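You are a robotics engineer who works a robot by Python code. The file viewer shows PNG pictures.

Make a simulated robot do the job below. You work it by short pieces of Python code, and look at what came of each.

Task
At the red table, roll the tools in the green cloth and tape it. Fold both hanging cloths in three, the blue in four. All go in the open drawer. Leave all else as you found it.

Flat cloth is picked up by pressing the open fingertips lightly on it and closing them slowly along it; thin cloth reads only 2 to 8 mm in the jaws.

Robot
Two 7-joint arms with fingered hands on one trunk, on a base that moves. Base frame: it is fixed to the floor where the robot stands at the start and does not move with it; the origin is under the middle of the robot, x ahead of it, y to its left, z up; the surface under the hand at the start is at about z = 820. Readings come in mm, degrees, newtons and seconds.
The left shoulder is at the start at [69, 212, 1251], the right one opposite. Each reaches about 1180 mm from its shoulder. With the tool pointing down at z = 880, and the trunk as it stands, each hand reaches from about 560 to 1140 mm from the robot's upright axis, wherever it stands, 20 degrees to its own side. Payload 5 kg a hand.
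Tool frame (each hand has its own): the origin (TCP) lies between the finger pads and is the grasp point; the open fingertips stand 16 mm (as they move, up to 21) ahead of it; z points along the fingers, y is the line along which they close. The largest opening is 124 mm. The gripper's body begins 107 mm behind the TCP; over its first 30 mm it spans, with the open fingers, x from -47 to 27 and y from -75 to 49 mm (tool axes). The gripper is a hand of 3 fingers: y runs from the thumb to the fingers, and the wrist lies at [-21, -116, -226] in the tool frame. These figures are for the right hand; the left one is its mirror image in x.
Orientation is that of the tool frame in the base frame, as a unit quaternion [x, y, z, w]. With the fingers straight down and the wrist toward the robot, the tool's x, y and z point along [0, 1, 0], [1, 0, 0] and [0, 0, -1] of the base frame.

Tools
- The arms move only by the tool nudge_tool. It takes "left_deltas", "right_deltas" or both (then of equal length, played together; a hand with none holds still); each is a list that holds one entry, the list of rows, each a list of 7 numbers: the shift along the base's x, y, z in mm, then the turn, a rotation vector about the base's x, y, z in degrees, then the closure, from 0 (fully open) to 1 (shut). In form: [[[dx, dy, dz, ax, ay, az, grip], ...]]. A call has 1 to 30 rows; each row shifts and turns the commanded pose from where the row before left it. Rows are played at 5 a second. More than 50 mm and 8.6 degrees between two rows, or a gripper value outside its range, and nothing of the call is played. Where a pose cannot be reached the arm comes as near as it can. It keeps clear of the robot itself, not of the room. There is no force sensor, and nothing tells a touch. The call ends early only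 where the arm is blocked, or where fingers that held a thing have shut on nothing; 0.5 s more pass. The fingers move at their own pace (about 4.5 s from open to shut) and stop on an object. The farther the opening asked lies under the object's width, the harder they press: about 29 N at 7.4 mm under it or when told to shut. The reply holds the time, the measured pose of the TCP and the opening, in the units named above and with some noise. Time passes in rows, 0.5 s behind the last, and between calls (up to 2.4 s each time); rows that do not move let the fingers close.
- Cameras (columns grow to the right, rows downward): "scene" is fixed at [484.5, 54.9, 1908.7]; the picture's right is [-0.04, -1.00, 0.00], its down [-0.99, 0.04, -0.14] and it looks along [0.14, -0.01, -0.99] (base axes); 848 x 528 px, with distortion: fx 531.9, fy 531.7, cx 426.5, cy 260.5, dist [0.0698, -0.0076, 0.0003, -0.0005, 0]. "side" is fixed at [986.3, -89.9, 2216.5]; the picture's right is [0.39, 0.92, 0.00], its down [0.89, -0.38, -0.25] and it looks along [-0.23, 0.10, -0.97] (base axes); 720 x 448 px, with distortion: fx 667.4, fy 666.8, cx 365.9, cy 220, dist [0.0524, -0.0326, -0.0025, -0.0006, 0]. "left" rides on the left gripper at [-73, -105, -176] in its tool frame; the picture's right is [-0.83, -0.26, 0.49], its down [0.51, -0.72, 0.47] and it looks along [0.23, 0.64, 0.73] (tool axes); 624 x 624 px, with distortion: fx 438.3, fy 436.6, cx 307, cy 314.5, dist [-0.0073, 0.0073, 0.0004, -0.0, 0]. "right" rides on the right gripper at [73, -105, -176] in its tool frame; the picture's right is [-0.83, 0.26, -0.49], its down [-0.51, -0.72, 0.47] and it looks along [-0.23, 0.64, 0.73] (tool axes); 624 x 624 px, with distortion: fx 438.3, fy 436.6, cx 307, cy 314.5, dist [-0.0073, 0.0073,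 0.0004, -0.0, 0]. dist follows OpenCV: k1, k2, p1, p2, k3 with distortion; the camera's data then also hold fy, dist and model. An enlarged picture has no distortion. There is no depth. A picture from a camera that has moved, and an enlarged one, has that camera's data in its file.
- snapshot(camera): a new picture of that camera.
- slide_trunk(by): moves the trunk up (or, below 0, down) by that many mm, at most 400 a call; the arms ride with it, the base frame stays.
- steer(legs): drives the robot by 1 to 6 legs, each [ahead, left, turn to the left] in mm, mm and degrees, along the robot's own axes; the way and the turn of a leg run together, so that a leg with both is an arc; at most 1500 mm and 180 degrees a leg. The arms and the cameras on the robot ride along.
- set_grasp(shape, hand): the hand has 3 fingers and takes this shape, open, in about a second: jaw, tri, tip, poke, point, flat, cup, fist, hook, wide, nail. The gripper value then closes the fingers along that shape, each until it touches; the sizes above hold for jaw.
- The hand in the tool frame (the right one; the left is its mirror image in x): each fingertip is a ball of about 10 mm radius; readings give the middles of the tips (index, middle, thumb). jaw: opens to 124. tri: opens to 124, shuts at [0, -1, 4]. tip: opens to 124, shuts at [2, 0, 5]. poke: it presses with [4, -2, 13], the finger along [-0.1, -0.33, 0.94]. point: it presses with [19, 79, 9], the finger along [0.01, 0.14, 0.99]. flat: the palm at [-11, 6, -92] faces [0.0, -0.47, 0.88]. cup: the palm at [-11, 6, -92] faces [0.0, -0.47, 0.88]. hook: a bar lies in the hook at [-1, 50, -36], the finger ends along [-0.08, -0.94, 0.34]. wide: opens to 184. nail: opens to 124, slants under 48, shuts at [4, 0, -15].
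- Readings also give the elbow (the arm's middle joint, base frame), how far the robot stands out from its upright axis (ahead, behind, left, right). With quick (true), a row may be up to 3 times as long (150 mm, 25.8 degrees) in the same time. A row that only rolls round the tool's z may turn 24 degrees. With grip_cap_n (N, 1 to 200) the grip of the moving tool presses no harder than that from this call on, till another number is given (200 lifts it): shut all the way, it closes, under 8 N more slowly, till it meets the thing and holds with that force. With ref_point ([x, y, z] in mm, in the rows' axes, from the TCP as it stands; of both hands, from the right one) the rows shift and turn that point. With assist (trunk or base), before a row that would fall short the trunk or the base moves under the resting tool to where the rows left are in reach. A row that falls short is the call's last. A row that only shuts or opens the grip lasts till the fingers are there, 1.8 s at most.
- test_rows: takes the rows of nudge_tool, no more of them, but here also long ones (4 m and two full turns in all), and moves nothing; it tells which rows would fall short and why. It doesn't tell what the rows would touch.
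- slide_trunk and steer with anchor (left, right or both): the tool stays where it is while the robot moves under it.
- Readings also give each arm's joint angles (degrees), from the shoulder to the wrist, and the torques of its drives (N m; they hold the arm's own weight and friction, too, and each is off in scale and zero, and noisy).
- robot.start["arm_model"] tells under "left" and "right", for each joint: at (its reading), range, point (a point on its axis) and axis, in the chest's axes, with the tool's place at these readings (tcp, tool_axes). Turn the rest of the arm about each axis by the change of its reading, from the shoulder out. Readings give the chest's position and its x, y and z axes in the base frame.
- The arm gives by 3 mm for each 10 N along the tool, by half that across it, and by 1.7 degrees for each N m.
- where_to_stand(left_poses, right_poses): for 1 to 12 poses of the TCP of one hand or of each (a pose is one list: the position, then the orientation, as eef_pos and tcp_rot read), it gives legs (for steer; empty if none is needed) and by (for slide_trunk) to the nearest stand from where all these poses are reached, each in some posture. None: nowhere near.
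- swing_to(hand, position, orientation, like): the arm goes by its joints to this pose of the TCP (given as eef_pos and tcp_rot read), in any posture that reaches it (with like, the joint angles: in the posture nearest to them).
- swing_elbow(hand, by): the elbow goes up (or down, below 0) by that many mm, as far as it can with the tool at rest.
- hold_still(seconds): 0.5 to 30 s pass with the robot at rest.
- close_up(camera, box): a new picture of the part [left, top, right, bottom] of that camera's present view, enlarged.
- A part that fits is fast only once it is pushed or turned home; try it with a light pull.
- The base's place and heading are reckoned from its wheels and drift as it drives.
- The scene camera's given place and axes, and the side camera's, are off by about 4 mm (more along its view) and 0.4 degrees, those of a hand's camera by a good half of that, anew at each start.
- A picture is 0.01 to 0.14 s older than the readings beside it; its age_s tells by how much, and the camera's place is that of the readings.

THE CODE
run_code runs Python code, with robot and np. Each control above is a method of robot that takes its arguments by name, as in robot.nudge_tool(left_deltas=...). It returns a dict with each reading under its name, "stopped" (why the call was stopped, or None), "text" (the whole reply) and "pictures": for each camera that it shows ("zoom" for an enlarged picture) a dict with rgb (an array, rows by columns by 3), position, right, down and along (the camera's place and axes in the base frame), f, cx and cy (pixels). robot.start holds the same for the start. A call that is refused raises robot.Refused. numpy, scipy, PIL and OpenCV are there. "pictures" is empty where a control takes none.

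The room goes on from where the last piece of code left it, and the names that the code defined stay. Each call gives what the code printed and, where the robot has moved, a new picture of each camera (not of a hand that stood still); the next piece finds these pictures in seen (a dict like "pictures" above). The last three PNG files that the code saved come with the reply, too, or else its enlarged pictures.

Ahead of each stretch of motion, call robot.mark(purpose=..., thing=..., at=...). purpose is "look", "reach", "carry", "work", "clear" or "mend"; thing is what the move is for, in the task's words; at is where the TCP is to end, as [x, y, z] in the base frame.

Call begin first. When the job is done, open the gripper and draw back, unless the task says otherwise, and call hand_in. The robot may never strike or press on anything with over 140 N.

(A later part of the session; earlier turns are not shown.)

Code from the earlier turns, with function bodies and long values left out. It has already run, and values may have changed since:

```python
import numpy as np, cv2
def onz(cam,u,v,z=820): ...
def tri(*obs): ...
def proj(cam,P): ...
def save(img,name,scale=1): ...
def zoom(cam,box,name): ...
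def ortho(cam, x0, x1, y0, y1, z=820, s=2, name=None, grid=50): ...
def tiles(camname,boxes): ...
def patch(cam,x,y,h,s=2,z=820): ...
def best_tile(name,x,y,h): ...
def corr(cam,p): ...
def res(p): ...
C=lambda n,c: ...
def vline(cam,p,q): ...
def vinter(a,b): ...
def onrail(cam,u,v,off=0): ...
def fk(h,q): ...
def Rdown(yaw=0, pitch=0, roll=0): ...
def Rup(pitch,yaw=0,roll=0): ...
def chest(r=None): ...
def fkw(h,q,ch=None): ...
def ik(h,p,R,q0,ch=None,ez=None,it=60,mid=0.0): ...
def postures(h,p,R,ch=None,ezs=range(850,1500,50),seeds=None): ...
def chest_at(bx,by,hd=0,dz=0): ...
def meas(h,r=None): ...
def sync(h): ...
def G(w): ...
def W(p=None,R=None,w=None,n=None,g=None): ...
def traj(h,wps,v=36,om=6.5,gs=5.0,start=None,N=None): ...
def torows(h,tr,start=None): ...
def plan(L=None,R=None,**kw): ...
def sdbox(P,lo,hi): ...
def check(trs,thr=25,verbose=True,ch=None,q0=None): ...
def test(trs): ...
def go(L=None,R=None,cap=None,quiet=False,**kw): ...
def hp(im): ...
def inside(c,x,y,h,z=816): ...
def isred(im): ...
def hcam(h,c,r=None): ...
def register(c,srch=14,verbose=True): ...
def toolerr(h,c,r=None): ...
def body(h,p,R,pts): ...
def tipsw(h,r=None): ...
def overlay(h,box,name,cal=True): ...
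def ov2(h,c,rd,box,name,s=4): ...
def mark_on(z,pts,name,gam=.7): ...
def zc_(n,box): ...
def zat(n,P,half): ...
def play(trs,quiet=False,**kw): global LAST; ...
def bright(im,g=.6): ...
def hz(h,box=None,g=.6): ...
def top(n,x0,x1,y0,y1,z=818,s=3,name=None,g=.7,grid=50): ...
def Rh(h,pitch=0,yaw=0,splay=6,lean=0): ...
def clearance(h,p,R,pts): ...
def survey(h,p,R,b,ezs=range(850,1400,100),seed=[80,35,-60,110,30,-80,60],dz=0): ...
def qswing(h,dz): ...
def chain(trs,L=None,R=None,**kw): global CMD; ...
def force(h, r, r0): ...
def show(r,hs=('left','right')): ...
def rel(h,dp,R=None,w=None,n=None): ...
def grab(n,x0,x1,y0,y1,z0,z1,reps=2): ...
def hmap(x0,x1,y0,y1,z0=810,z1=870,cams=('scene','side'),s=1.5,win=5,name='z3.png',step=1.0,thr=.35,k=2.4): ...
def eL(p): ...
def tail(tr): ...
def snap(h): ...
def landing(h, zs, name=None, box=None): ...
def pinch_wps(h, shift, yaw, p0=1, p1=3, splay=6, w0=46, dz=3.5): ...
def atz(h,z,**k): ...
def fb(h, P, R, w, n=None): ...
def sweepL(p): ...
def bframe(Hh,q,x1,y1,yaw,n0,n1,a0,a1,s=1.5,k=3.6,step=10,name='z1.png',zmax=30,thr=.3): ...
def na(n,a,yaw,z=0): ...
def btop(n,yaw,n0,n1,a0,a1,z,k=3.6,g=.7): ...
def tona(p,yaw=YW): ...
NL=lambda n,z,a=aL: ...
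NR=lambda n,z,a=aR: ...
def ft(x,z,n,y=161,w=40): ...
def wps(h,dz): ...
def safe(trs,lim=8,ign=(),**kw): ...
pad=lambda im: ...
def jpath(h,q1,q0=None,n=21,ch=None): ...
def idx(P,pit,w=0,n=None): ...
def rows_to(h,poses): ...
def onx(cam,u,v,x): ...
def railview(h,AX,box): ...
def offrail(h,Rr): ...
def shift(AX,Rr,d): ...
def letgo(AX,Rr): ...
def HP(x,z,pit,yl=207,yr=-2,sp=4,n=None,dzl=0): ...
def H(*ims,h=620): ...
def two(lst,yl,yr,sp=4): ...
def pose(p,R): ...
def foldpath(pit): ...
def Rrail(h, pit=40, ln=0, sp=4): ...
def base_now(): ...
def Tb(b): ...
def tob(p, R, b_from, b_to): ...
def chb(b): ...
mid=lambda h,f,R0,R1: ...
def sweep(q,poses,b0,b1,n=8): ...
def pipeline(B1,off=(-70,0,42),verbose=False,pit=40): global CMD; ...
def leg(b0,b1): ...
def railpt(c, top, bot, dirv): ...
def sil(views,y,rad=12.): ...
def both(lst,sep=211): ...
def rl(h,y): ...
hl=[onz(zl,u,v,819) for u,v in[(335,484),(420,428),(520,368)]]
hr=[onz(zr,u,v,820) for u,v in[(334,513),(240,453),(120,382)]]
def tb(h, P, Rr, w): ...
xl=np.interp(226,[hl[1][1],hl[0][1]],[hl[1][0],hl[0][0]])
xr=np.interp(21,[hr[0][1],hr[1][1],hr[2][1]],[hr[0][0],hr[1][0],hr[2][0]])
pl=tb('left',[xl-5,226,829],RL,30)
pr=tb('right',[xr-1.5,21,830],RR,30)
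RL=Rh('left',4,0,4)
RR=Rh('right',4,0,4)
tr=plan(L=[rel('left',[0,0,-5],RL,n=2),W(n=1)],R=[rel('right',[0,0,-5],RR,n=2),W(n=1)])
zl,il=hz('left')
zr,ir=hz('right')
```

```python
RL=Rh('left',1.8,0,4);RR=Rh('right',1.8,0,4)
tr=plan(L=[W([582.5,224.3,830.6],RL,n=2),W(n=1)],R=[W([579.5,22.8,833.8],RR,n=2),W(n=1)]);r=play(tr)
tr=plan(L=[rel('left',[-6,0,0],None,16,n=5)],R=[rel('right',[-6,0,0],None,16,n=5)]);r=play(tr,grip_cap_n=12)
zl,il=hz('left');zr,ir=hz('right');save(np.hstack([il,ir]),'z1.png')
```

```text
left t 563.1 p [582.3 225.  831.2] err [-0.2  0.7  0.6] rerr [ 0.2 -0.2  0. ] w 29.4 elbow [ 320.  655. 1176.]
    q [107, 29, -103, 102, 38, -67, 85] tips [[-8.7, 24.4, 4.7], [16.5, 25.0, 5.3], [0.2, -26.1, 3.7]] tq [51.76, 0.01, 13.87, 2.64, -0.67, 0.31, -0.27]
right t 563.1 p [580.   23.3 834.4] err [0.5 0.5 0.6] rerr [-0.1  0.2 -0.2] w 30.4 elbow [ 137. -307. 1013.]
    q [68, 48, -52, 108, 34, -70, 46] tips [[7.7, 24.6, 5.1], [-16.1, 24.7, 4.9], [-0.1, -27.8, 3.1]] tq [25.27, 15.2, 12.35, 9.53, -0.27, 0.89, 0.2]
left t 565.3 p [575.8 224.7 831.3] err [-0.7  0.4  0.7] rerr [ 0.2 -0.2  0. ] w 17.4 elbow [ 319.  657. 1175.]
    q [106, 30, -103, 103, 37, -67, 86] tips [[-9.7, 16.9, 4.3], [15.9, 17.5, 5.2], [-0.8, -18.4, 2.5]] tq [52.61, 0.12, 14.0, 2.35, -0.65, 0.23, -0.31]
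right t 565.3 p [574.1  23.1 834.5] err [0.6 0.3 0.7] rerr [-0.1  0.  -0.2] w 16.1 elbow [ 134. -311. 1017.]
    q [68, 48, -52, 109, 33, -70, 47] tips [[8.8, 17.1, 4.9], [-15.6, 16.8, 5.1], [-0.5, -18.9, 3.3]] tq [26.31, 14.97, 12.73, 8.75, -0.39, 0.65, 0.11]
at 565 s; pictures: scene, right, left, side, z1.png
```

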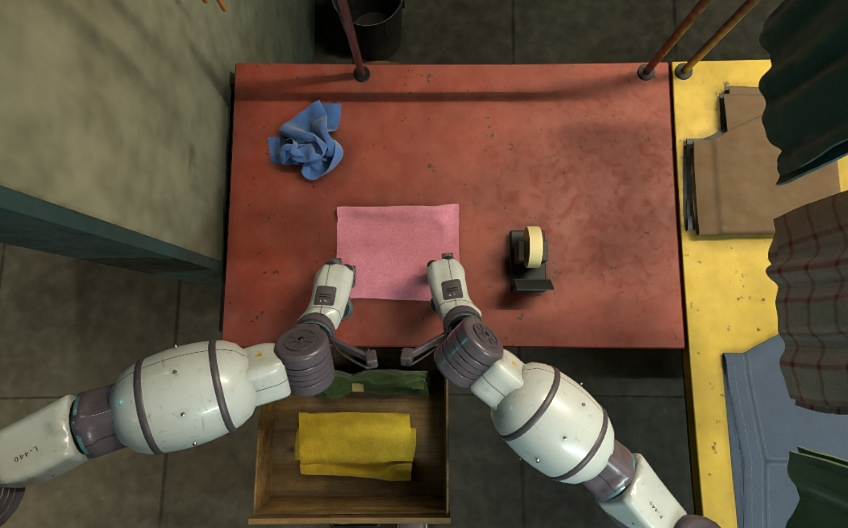

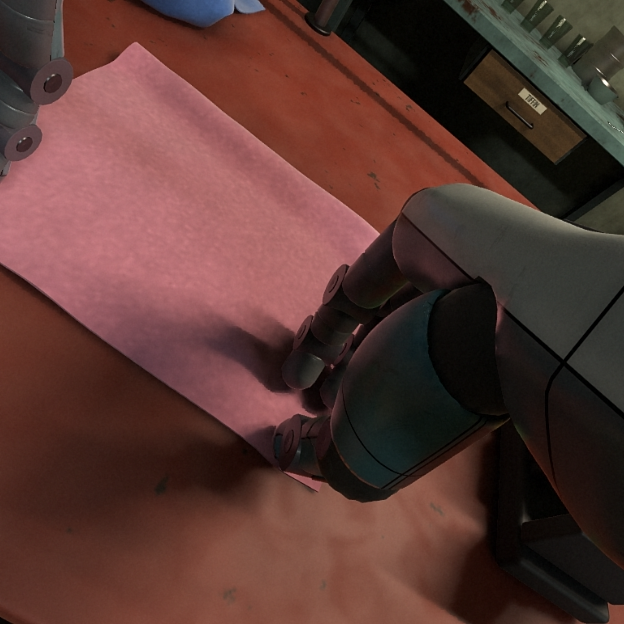

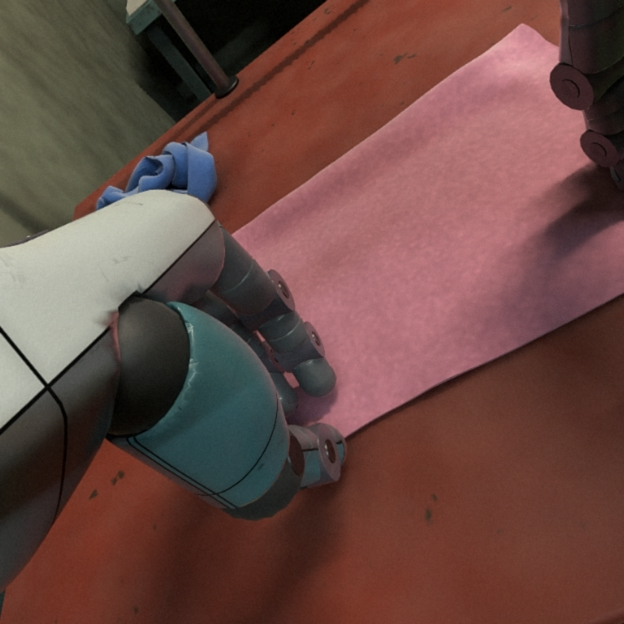

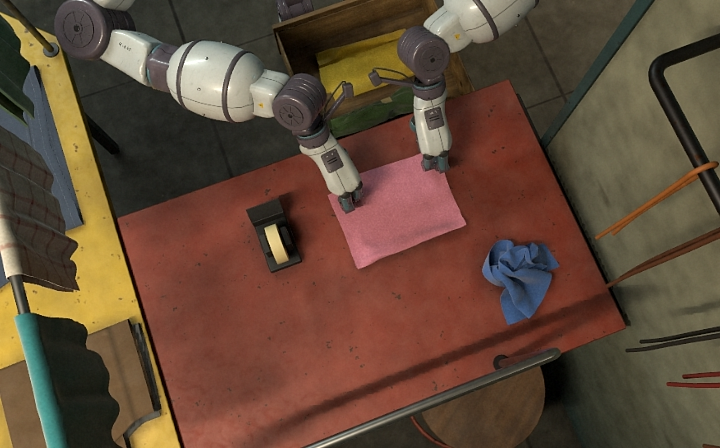

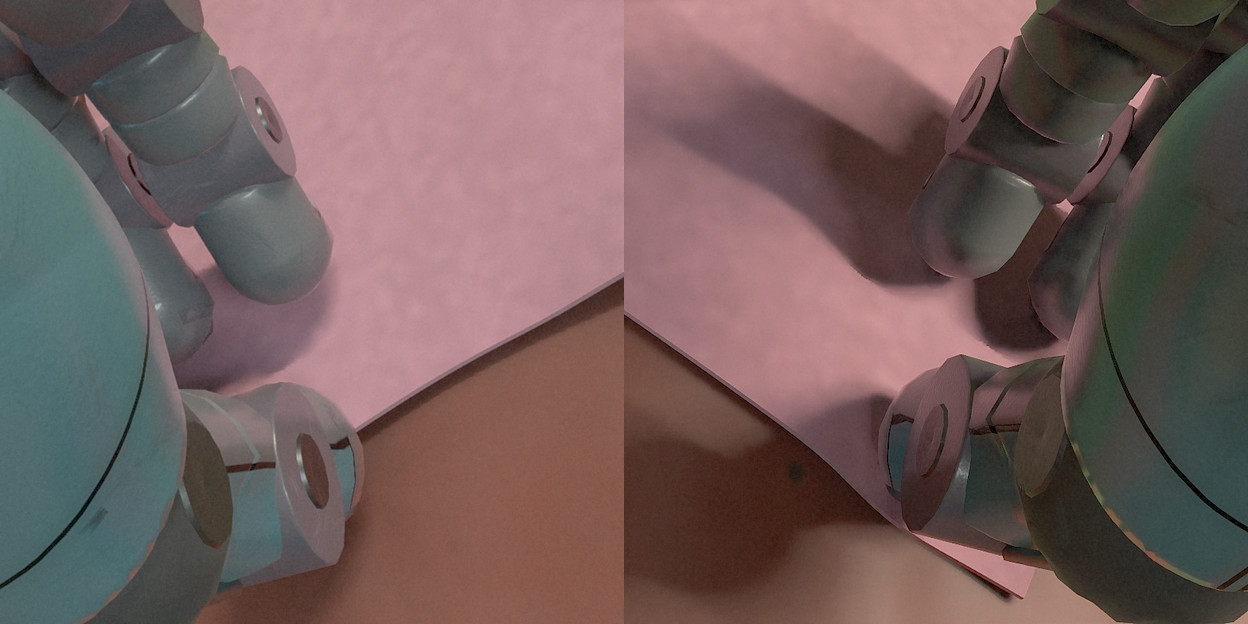

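```python
hr=onz(zr,1022-624,598,820);hr2=onz(zr,826-624,455,820);hl=onz(zl,365,428,819);print(hr.round(1),hr2.round(1),hl.round(1))
RL=Rh('left',0.8,0,4);RR=Rh('right',2.6,0,4)
xr=(hr[0]+hr2[0])/2
pl=tb('left',[hl[0]-4.5,226,0],RL,25);pr=tb('right',[xr-1,21,0],RR,29);pl[2]=829.2;pr[2]=832.8;print(pl.round(1),pr.round(1))
tr=plan(L=[rel('left',[1,0,3],None,18,n=1.5),W(pl+[0,0,5],RL,25,n=3),W(pl,n=2),W(n=1)],R=[rel('right',[-1,0,3],None,18,n=1.5),W(pr+[0,0,5],RR,29,n=3),W(pr,n=2),W(n=1)]);r=play(tr)
zl,il=hz('left');zr,ir=hz('right');save(np.hstack([il,ir]),'z1.png')
```

```text
[545.3  -3.4 820. ] [548.9  34.4 820. ] [561.  216.1 819. ]
[580.2 224.3 829.2] [571.6  22.8 832.8]
left t 567.0 p [579.4 224.5 830.7] err [-0.8  0.2  1.5] rerr [-0.3 -0.1  0. ] w 23.9 elbow [ 319.  656. 1174.]
    q [106, 30, -102, 102, 39, -67, 84] tips [[-8.9, 21.5, 5.7], [15.8, 22.0, 5.2], [0.5, -22.3, 3.1]] tq [52.4, 0.36, 13.47, 2.62, -0.53, 0.17, -0.3]
right t 567.0 p [571.3  23.3 835.3] err [-0.3  0.5  2.5] rerr [-0.2  0.1 -0.2] w 28.1 elbow [ 131. -313. 1016.]
    q [67, 49, -52, 109, 32, -70, 48] tips [[8.4, 23.8, 5.0], [-15.8, 23.9, 4.7], [0.5, -25.3, 2.5]] tq [25.95, 14.83, 12.06, 8.13, -0.43, 0.64, 0.05]
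at 567 s; pictures: scene, right, left, side, z1.png
```

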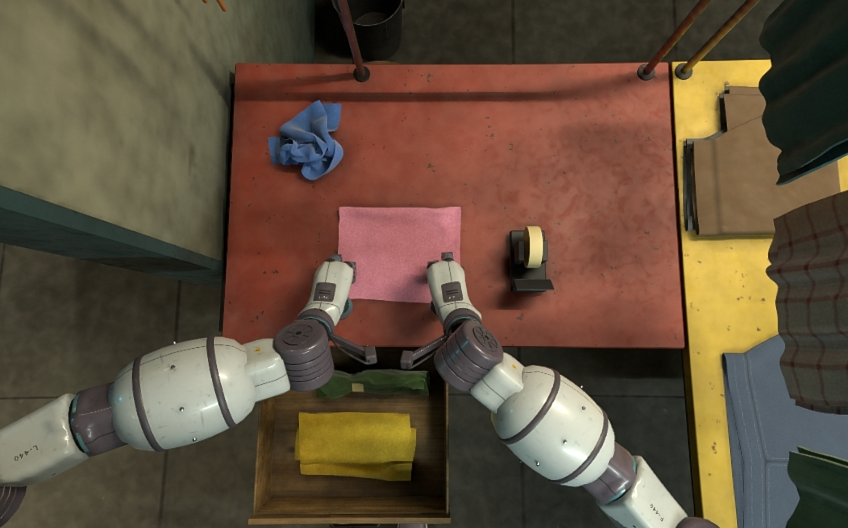

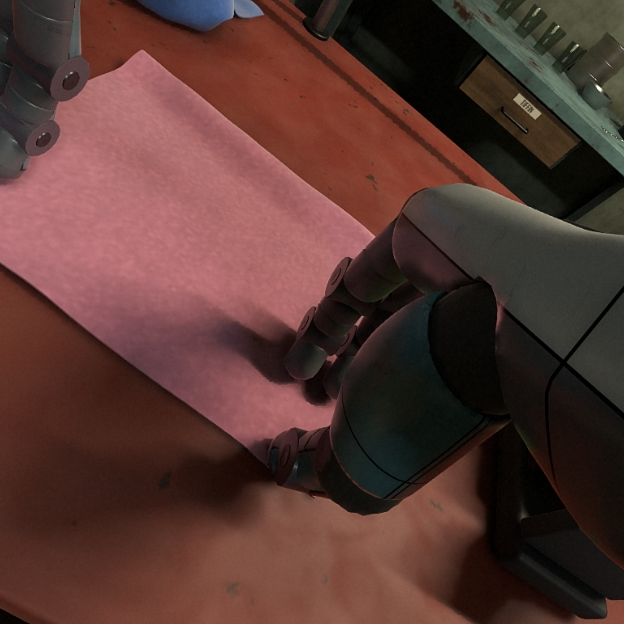

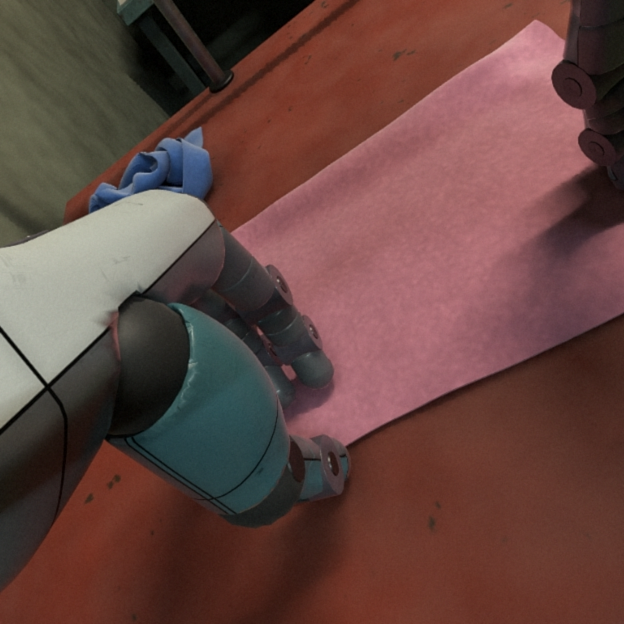

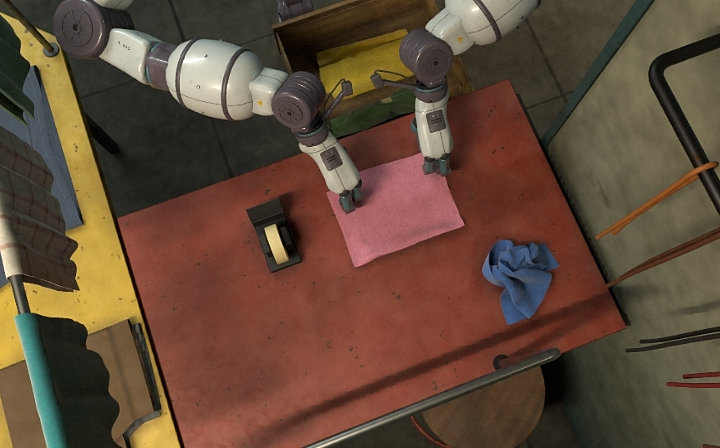

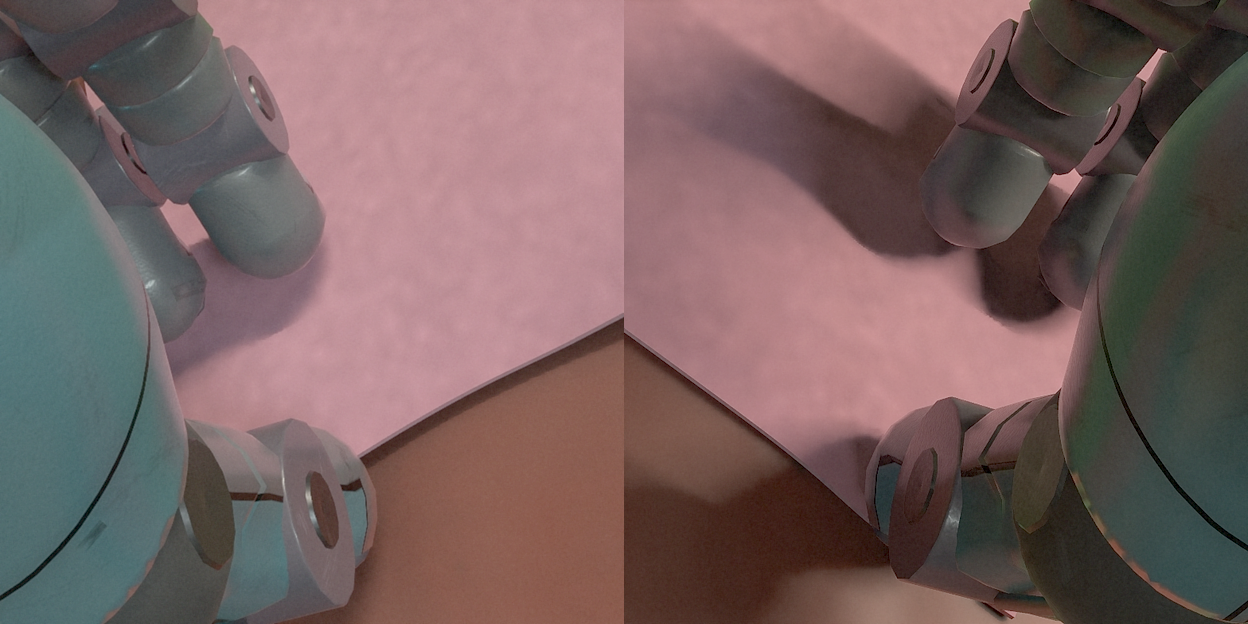

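```python
tr=plan(L=[rel('left',[-2,0,-.5],Rh('left',1.8,0,4),9,n=7)],R=[rel('right',[-2,0,-.3],Rh('right',3.4,0,4),9,n=7)]);r=play(tr)
zl,il=hz('left');zr,ir=hz('right');save(np.hstack([il,ir]),'z1.png')
```

```text
left t 568.9 p [578.  224.7 829.4] err [-0.2  0.4  0.7] rerr [-0.2  0.3  0. ] w 8.6 elbow [ 318.  657. 1173.]
    q [106, 30, -102, 102, 38, -67, 85] tips [[-9.2, 12.9, 4.8], [16.0, 12.8, 4.8], [0.1, -8.2, 2.0]] tq [51.76, 0.82, 13.63, 2.74, -0.48, 0.21, -0.34]
right t 568.9 p [569.7  22.9 834.3] err [0.1 0.1 1.8] rerr [-0.   0.3 -0.2] w 10.9 elbow [ 128. -314. 1015.]
    q [67, 49, -52, 110, 32, -69, 48] tips [[8.8, 10.0, 4.5], [-16.1, 14.1, 4.7], [-0.6, -13.5, 2.9]] tq [25.93, 16.39, 12.72, 9.07, -0.79, 0.96, 0.21]
at 569 s; pictures: scene, right, left, side, z1.png
```

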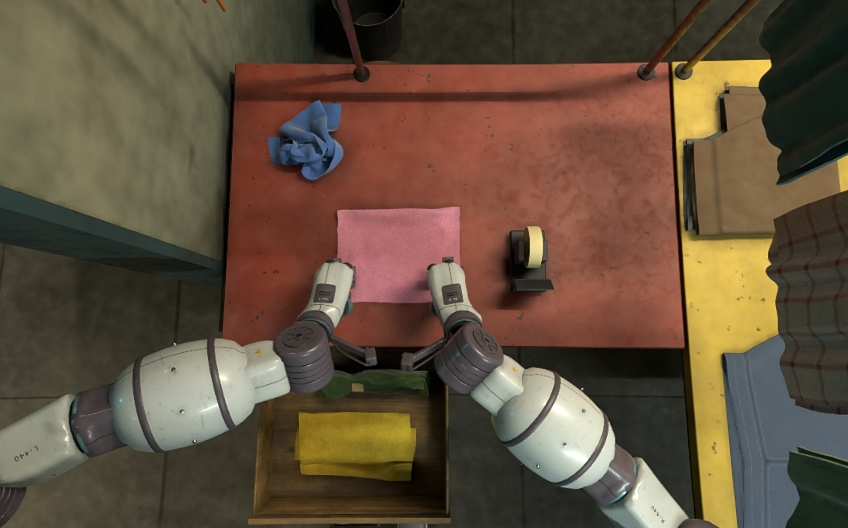

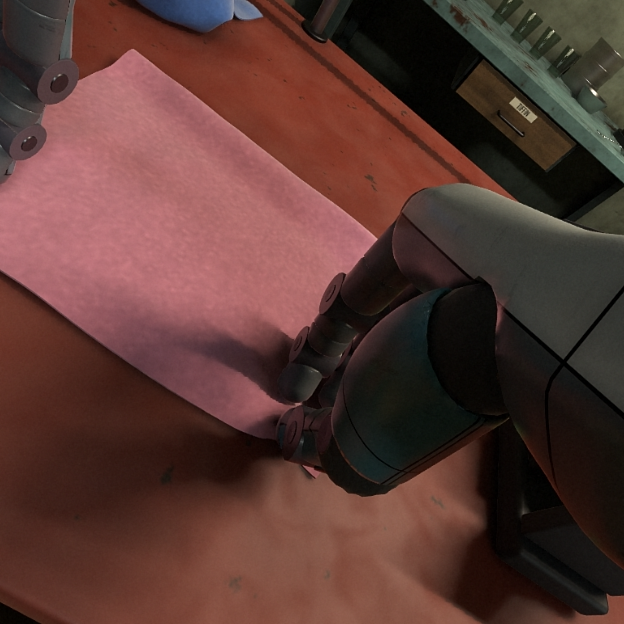

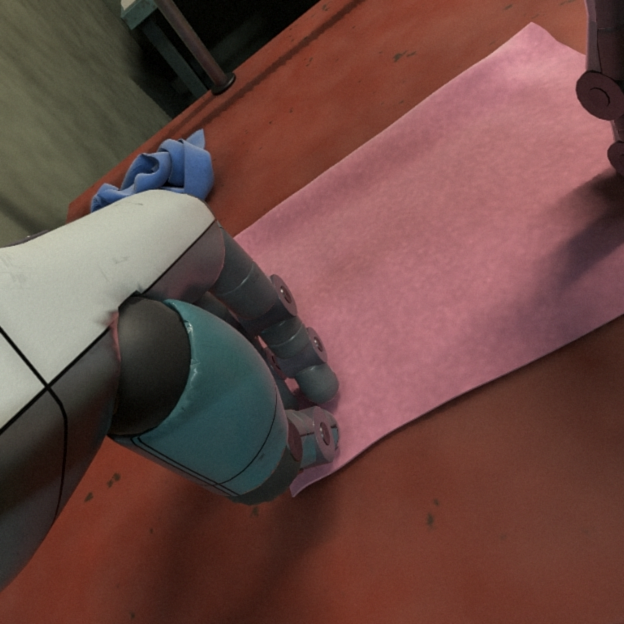

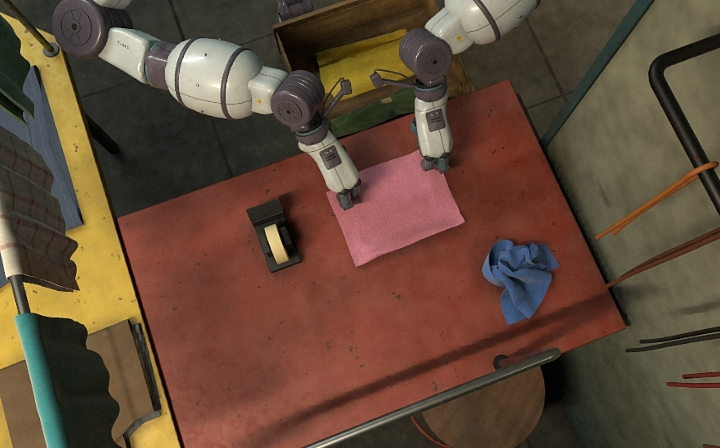

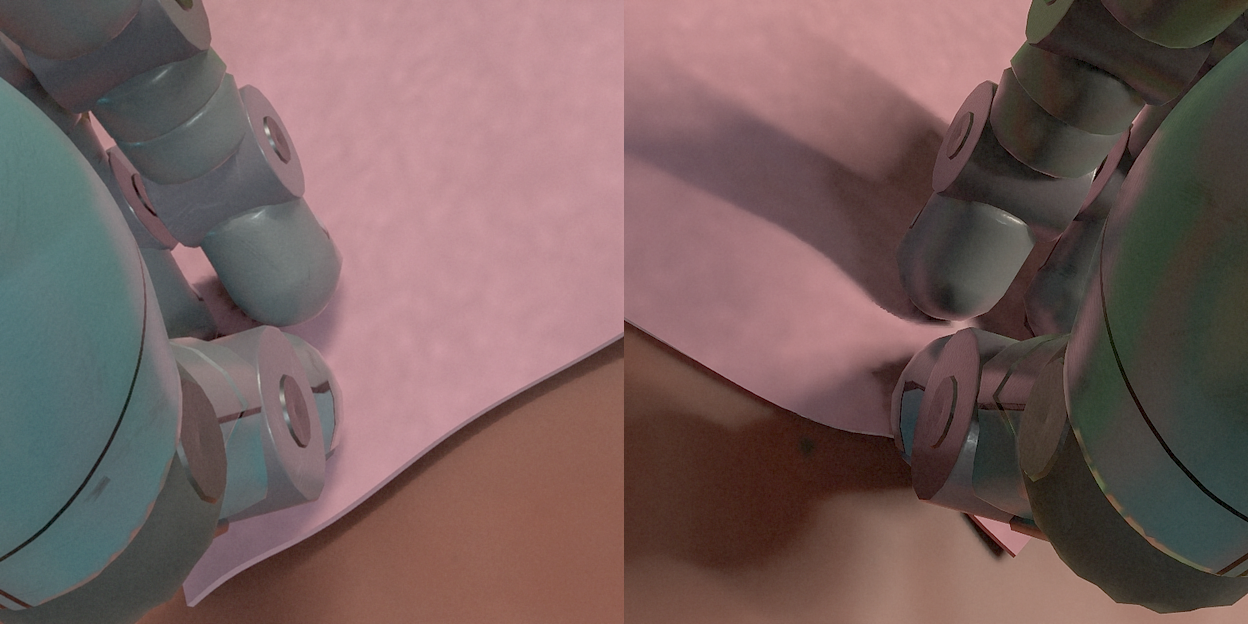

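```python
robot.mark(purpose='mend',thing='pink cloth, slide its top hem over the table edge',at=[470,23,834])
RL=Rh('left',0,0,4);RR=Rh('right',1,0,4)
tr=plan(L=[W([566,224.3,829.3],RL,26,n=4),W([482,224.3,829.3],RL,26,n=7)],R=[W([557,22.8,833],Rh('right',2,0,4),28,n=4),W([468,22.8,833],RR,28,n=7)]);safe(tr,lim=15,ign=('table',),thr=50);r=play(tr)
zl,il=hz('left',[220,330,480,590]);zr,ir=hz('right',[140,330,400,590]);save(np.hstack([il,ir]),'z1.png')
im=top('scene',420,720,-60,300,z=816,s=2.6,name='z2.png')
```

```text
left N 11 near: {} unreach [] elbow [ 306.  678. 1167.] q [ 105.   32. -104.  115.   35.  -75.   92.]
right N 11 near: {'sidecloth': (30, 'fore', 10), 'postY2': (47, 'fore', 10)} unreach [] elbow [  76. -353. 1028.] q [ 61.  56. -52. 123.  31. -73.  55.]
arm-arm (32, 'cam', 'cam', 0)
left t 571.6 p [481.6 224.3 830.1] err [-0.4  0.   0.8] rerr [-0.2 -0.3  0. ] w 17.7 elbow [ 307.  678. 1170.]
    q [106, 32, -104, 116, 35, -74, 93] tips [[-8.1, 16.3, 5.4], [15.9, 17.1, 5.3], [0.2, -19.3, 2.7]] tq [46.12, 0.44, 13.1, 4.15, -0.5, 0.27, -0.29]
right t 571.6 p [467.8  23.5 833.1] err [-0.2  0.7  0.1] rerr [ 0.1 -0.2 -0.1] w 22.1 elbow [  75. -353. 1027.]
    q [61, 56, -52, 124, 30, -73, 55] tips [[7.6, 15.9, 4.3], [-15.5, 18.8, 4.0], [0.1, -18.7, 2.1]] tq [21.49, 20.19, 12.13, 9.69, -0.62, 0.78, 0.21]
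at 572 s; pictures: scene, right, left, side, z1.png, z2.png
```

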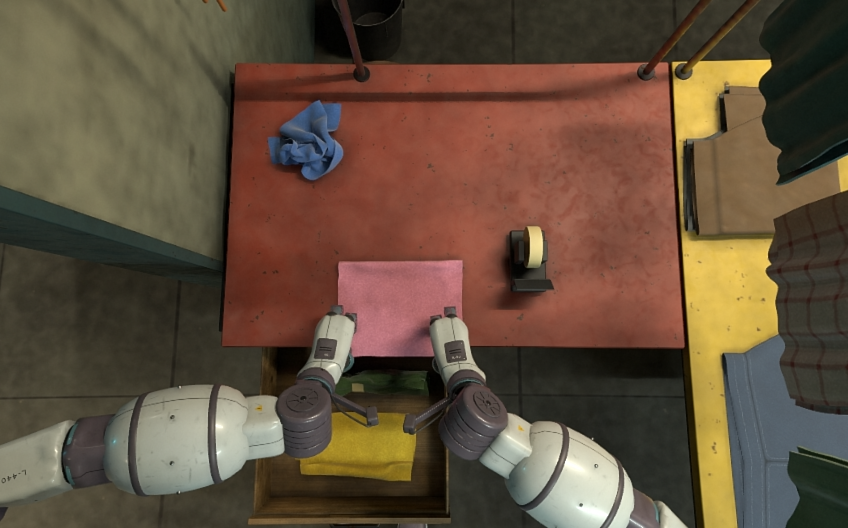

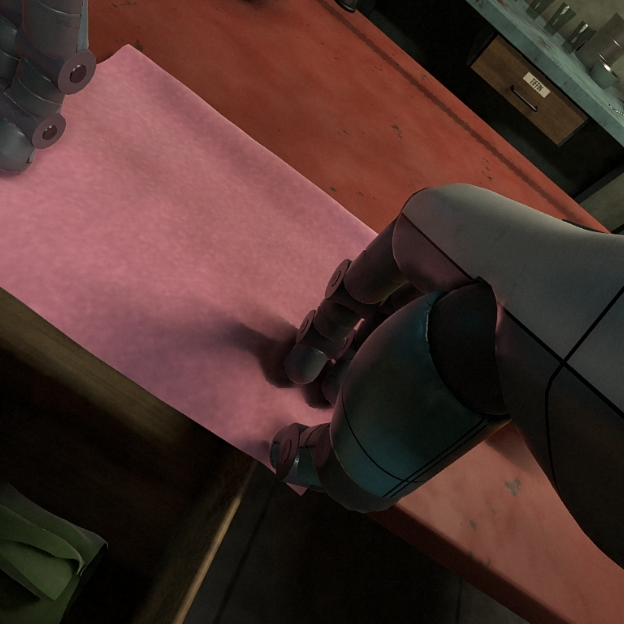

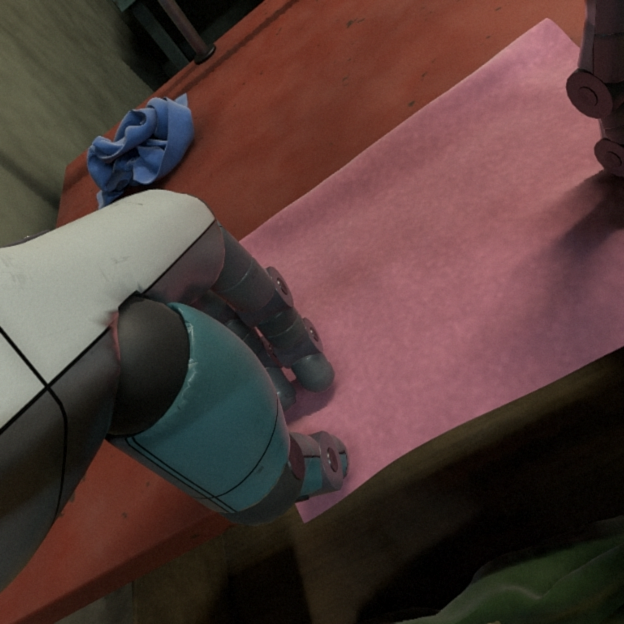

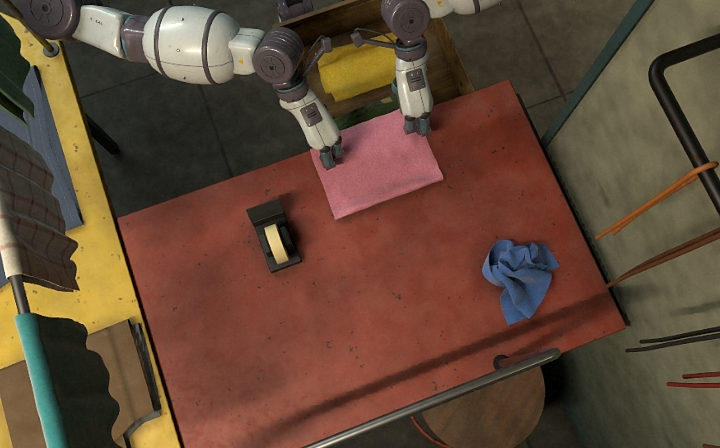

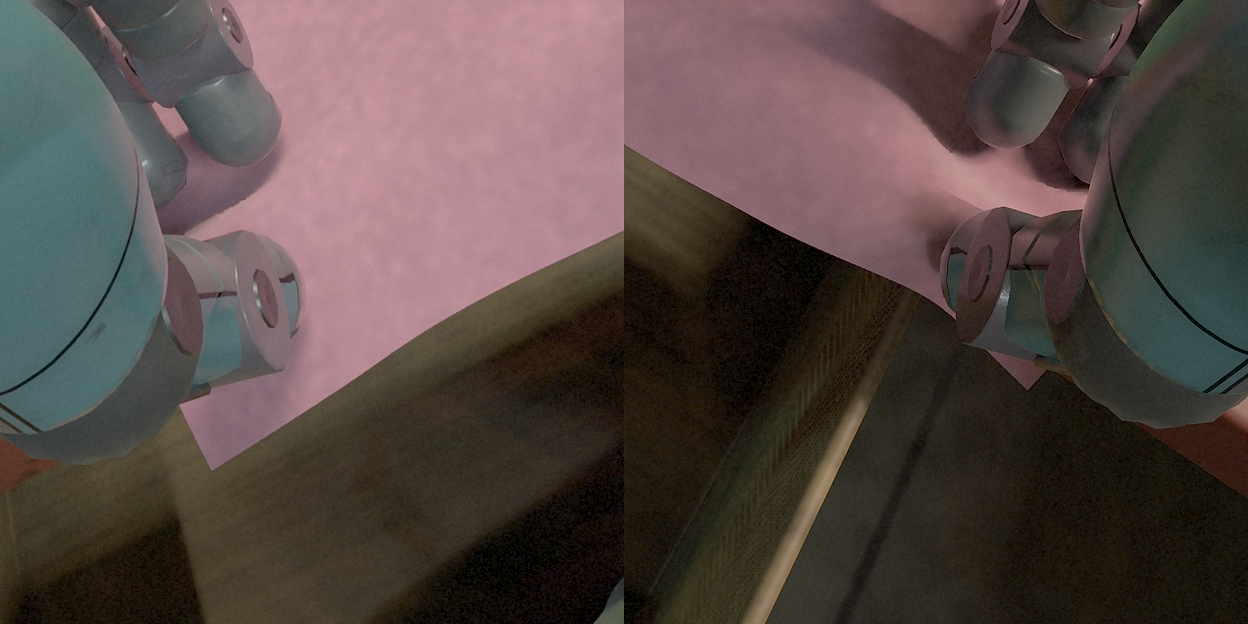

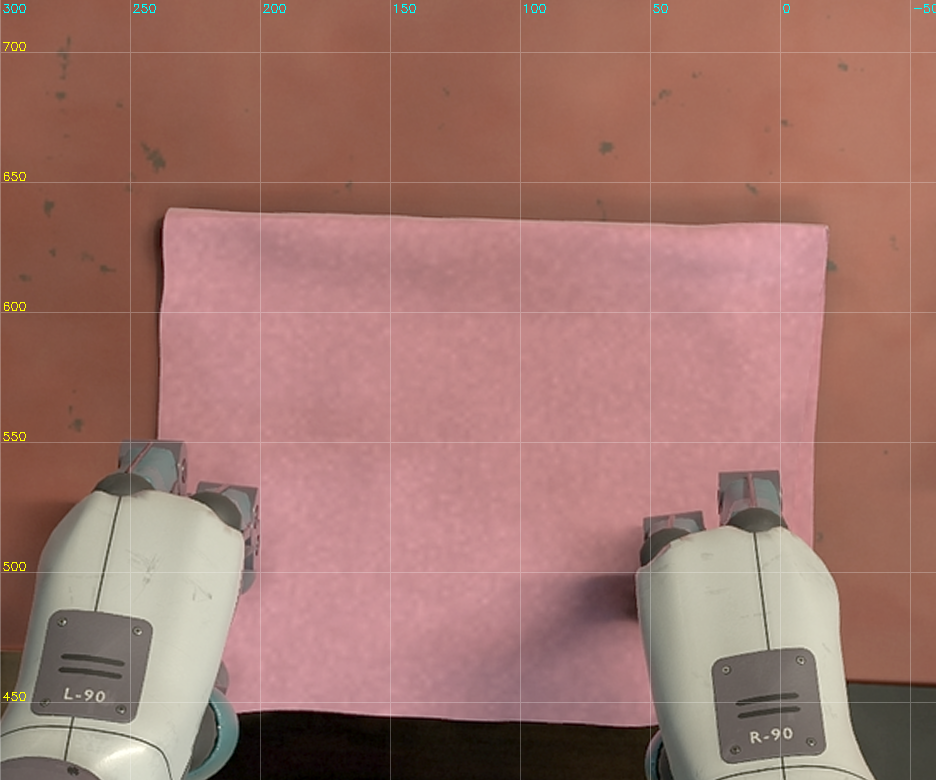

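```python
robot.mark(purpose='reach',thing="pink cloth, overhanging top hem",at=[470,23,835])
print('hem L',onz(zl,213,468,816).round(1),onz(zl,430,328,818).round(1),'hem R',onz(zr,1029-624,389,819).round(1),onz(zr,800-624,241,821).round(1))
cr=hcam('right',snap('right'));cl=hcam('left',snap('left'));print('edge R',onz(cr,420,515,819).round(1),onz(cr,550,603,819).round(1),'edge L',onz(cl,10,590,816).round(1),onz(cl,170,505,816).round(1))
RL=Rh('left',35,0,4);RR=Rh('right',35,0,4);TL=816.8;TR=819.4
L=[rel('left',[0,0,10],Rh('left',4,0,4),30,n=2.5),W(tb('left',[432,226,TL+26],Rh('left',22,0,4),36),Rh('left',22,0,4),36),W(tb('left',[426,226,TL+4],RL,36),RL,36),W(tb('left',[427,226,TL-17],RL,36),n=3)]
R=[rel('right',[0,0,10],Rh('right',4,0,4),30,n=2.5),W(tb('right',[425,21,TR+26],Rh('right',22,0,4),36),Rh('right',22,0,4),36),W(tb('right',[420,21,TR+4],RR,36),RR,36),W(tb('right',[421,21,TR-17],RR,36),n=3)]
tr=plan(L=L,R=R);check(tr,thr=50)
```

```text
hem L [440.2 249.4 816. ] [441.9 199.1 818. ] hem R [436.5   1.2 819. ] [437.8  55.7 821. ]
edge R [456.3 -64.3 819. ] [ 451.8 -161.5  819. ] edge L [495.8 458.1 816. ] [486.6 326.2 816. ]
left N 11 near: {} unreach [] elbow [ 298.  658. 1104.] q [  98.   29. -117.  124.  -14.  -95.  109.]
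right N 11 near: {'sidecloth': (23, 'fore', 3), 'postY2': (11, 'fore', 5)} unreach [] elbow [ -29. -369.  996.] q [ 38.  59. -50. 130. -26. -57.  80.]
arm-arm (30, 'cam', 'cam', 5)
at 572 s; pictures: none, as the robot has not moved
```

```python
for dz in(-40,-70):
    check(tr,thr=60,q0={'right':qswing('right',dz)})
a=zc_('left',[60,450,234,624]);b=zc_('right',[340,470,494,624]);save(H(bright(a['rgb'],.5),bright(b['rgb'],.5),h=624),'z1.png')
```

```text
left N 11 near: {} unreach [] elbow [ 298.  658. 1104.] q [  98.   29. -117.  124.  -14.  -95.  109.]
right N 11 near: {'postY2': (32, 'fore', 5)} unreach [] elbow [ -65. -345.  955.] q [ 29.  54. -38. 130. -24. -53.  71.]
arm-arm (30, 'cam', 'cam', 5)
left N 11 near: {} unreach [] elbow [ 298.  658. 1104.] q [  98.   29. -117.  124.  -14.  -95.  109.]
right N 11 near: {'postY2': (53, 'fore', 4)} unreach [] elbow [ -93. -319.  923.] q [ 23.  49. -30. 130. -22. -51.  63.]
arm-arm (30, 'cam', 'cam', 5)
at 572 s; pictures: z1.png
```

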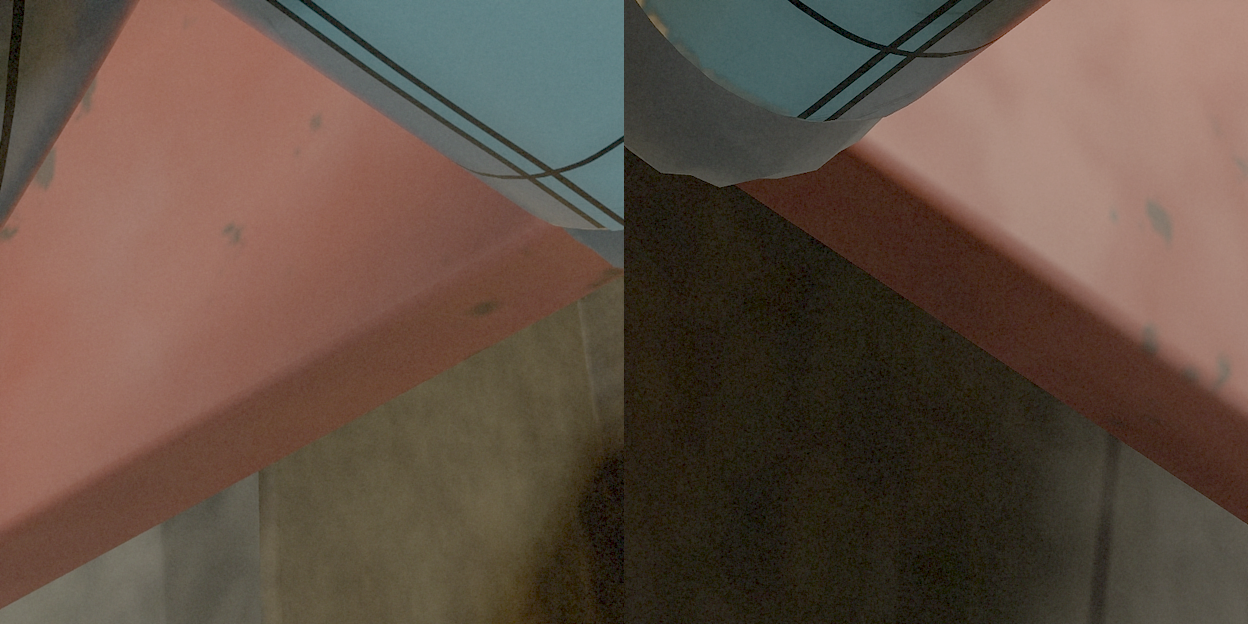

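```python
print(onz(a,0,535,815).round(1),onz(a,540,237,815).round(1),onz(b,236,150,818).round(1),onz(b,624,425,818).round(1))
r=robot.swing_elbow(hand='right',by=-45);LAST=r;show(r,['right'])
L=[rel('left',[0,0,10],Rh('left',4,0,4),30,n=2.5),W(tb('left',[429,226,TL+26],Rh('left',22,0,4),36),Rh('left',22,0,4),36),W(tb('left',[423,226,TL+4],RL,36),RL,36),W(tb('left',[424,226,TL-17],RL,36),n=3)]
R=[rel('right',[0,0,10],Rh('right',4,0,4),30,n=2.5),W(tb('right',[424,21,TR+26],Rh('right',22,0,4),36),Rh('right',22,0,4),36),W(tb('right',[419,21,TR+4],RR,36),RR,36),W(tb('right',[420,21,TR-17],RR,36),n=3)]
tr=plan(L=L,R=R);safe(tr,lim=20,thr=50);r=play(tr)
zl,il=hz('left',[220,290,480,550]);zr,ir=hz('right',[140,290,400,550]);save(np.hstack([il,ir]),'z1.png')
```

```text
[473.3 414.3 815. ] [468.8 301.8 815. ] [454.2 -50.7 818. ] [ 449.4 -119.9  818. ]
right t 573.6 p [468.   23.5 833.9] err [0.  0.7 0.9] rerr [ 0.1 -0.2 -0.1] w 28.9 elbow [  60. -335.  988.]
    q [54, 52, -42, 124, 29, -76, 49] tips [[7.7, 23.3, 4.8], [-15.6, 24.1, 5.3], [-0.6, -24.9, 3.2]] tq [20.26, 19.97, 10.53, 10.29, -0.38, 0.48, 0.18]
left N 11 near: {} unreach [] elbow [ 298.  658. 1103.] q [  98.   29. -118.  124.  -14.  -95.  110.]
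right N 11 near: {'postY2': (31, 'fore', 5)} unreach [] elbow [ -65. -346.  956.] q [ 29.  54. -38. 130. -24. -54.  72.]
arm-arm (30, 'cam', 'cam', 4)
left t 576.2 p [445.5 224.  820.1] err [-0.4  0.   0.6] rerr [-0.2 -0.1  0. ] w 35.1 elbow [ 298.  659. 1103.]
    q [98, 30, -118, 124, -14, -95, 110] tips [[-8.7, 27.9, 4.6], [15.9, 27.5, 5.8], [-0.2, -29.1, 4.3]] tq [41.22, 0.47, 11.06, 7.54, -1.23, -0.29, -0.23]
right t 576.2 p [441.6  23.6 821.9] err [-0.3  0.6 -0.2] rerr [-0.  -0.2 -0. ] w 35.6 elbow [ -68. -343.  953.]
    q [28, 53, -38, 130, -25, -53, 71] tips [[8.9, 27.9, 5.0], [-15.8, 28.0, 5.3], [0.8, -29.2, 2.5]] tq [13.24, 23.01, 9.35, 15.88, -1.52, 0.67, 0.24]
at 576 s; pictures: scene, right, left, side, z1.png
```

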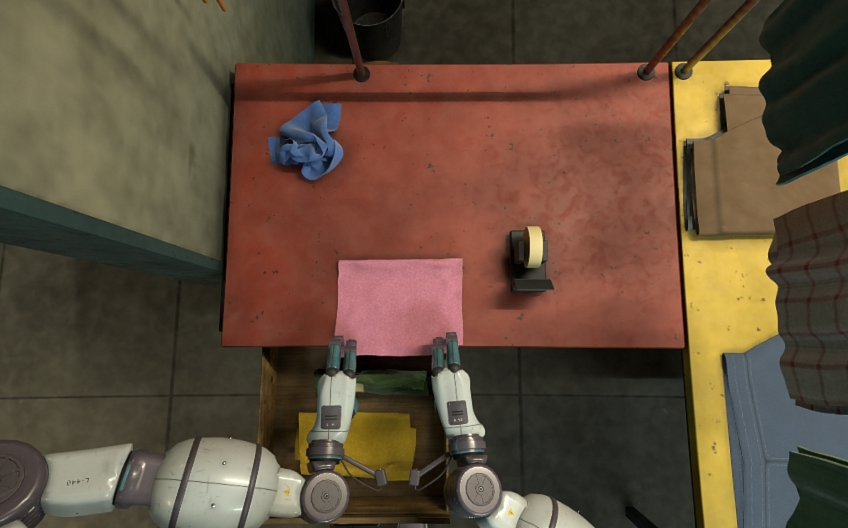

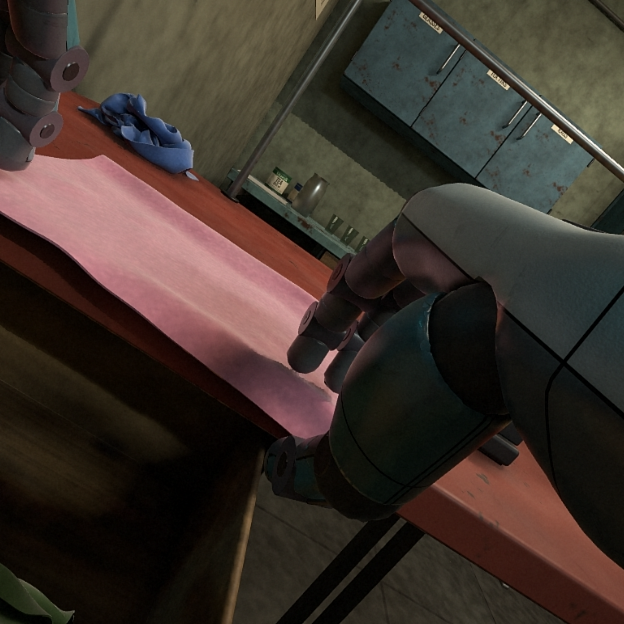

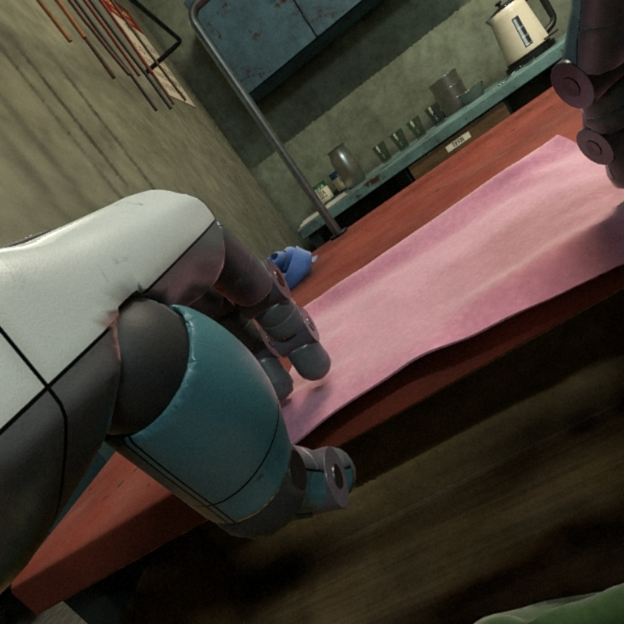

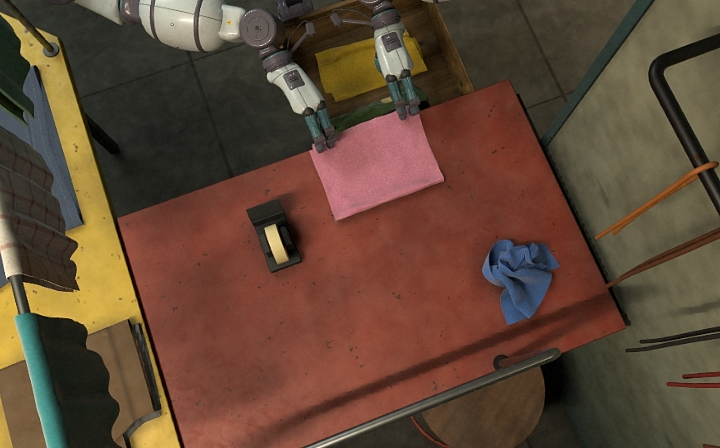

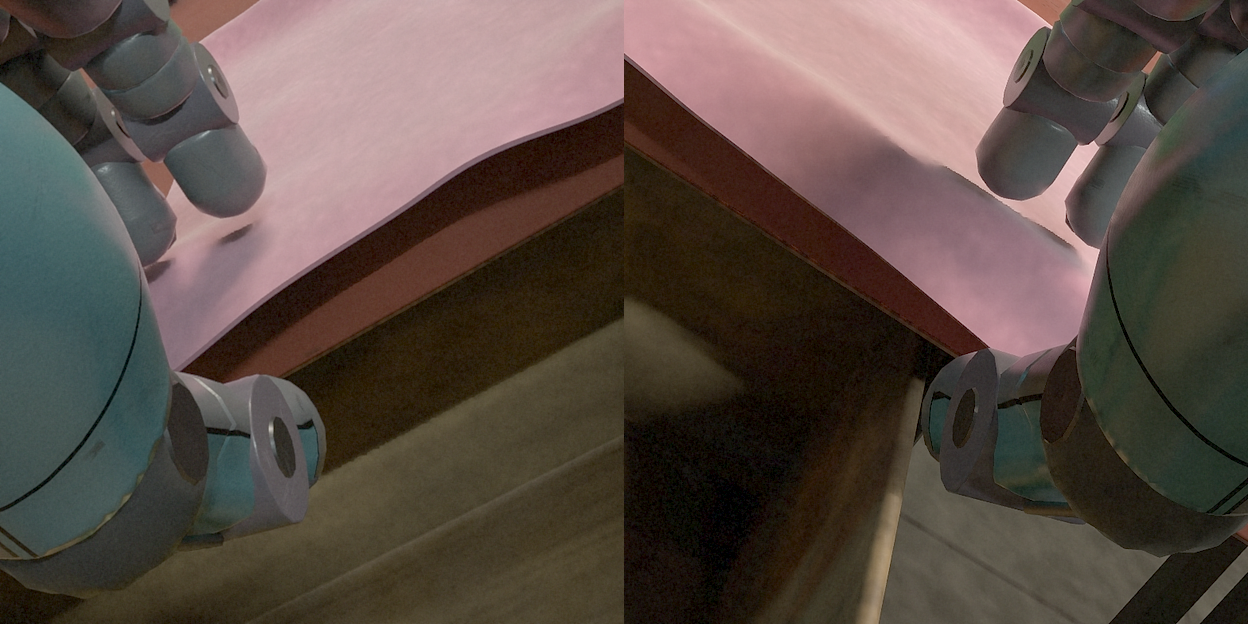

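```python
for x in(441,445):print('L',[onx(zl,u,v,x).round(1) for u,v in[(180,371),(250,306),(400,211)]])
for x in(437,441,445):print('R',[onx(zr,u,v,x).round(1) for u,v in[(362,349),(280,275),(130,155)]])
print(tipsw('left').round(1),tipsw('right').round(1))
im=top('scene',400,520,-60,300,z=816,s=2.8,name='z2.png')
s3=zc_('side',[295,125,355,163]);s4=zc_('side',[380,95,440,133]);save(H(bright(s3['rgb'],.6),bright(s4['rgb'],.6),h=400),'z3.png')
```

```text
L [array([441. , 239.3, 811.9]), array([441. , 219.1, 815.9]), array([441. , 183.7, 816.2])]
L [array([445. , 241. , 809.9]), array([445. , 220.4, 814. ]), array([445. , 184.2, 814.3])]
R [array([437. ,  21.5, 805.6]), array([437. ,  44.4, 809.8]), array([437. ,  81.9, 814.4])]
R [array([441. ,  20.1, 803.5]), array([441. ,  43.5, 807.8]), array([441. ,  81.8, 812.6])]
R [array([445. ,  18.6, 801.4]), array([445. ,  42.5, 805.9]), array([445. ,  81.7, 810.7])]
[[470.4 213.4 832. ]
 [472.2 238.  831.7]
 [424.2 225.8 799.9]] [[466.7  34.4 833.5]
 [468.4   9.8 834.3]
 [419.2  22.4 803. ]]
at 576 s; pictures: z2.png, z3.png
```

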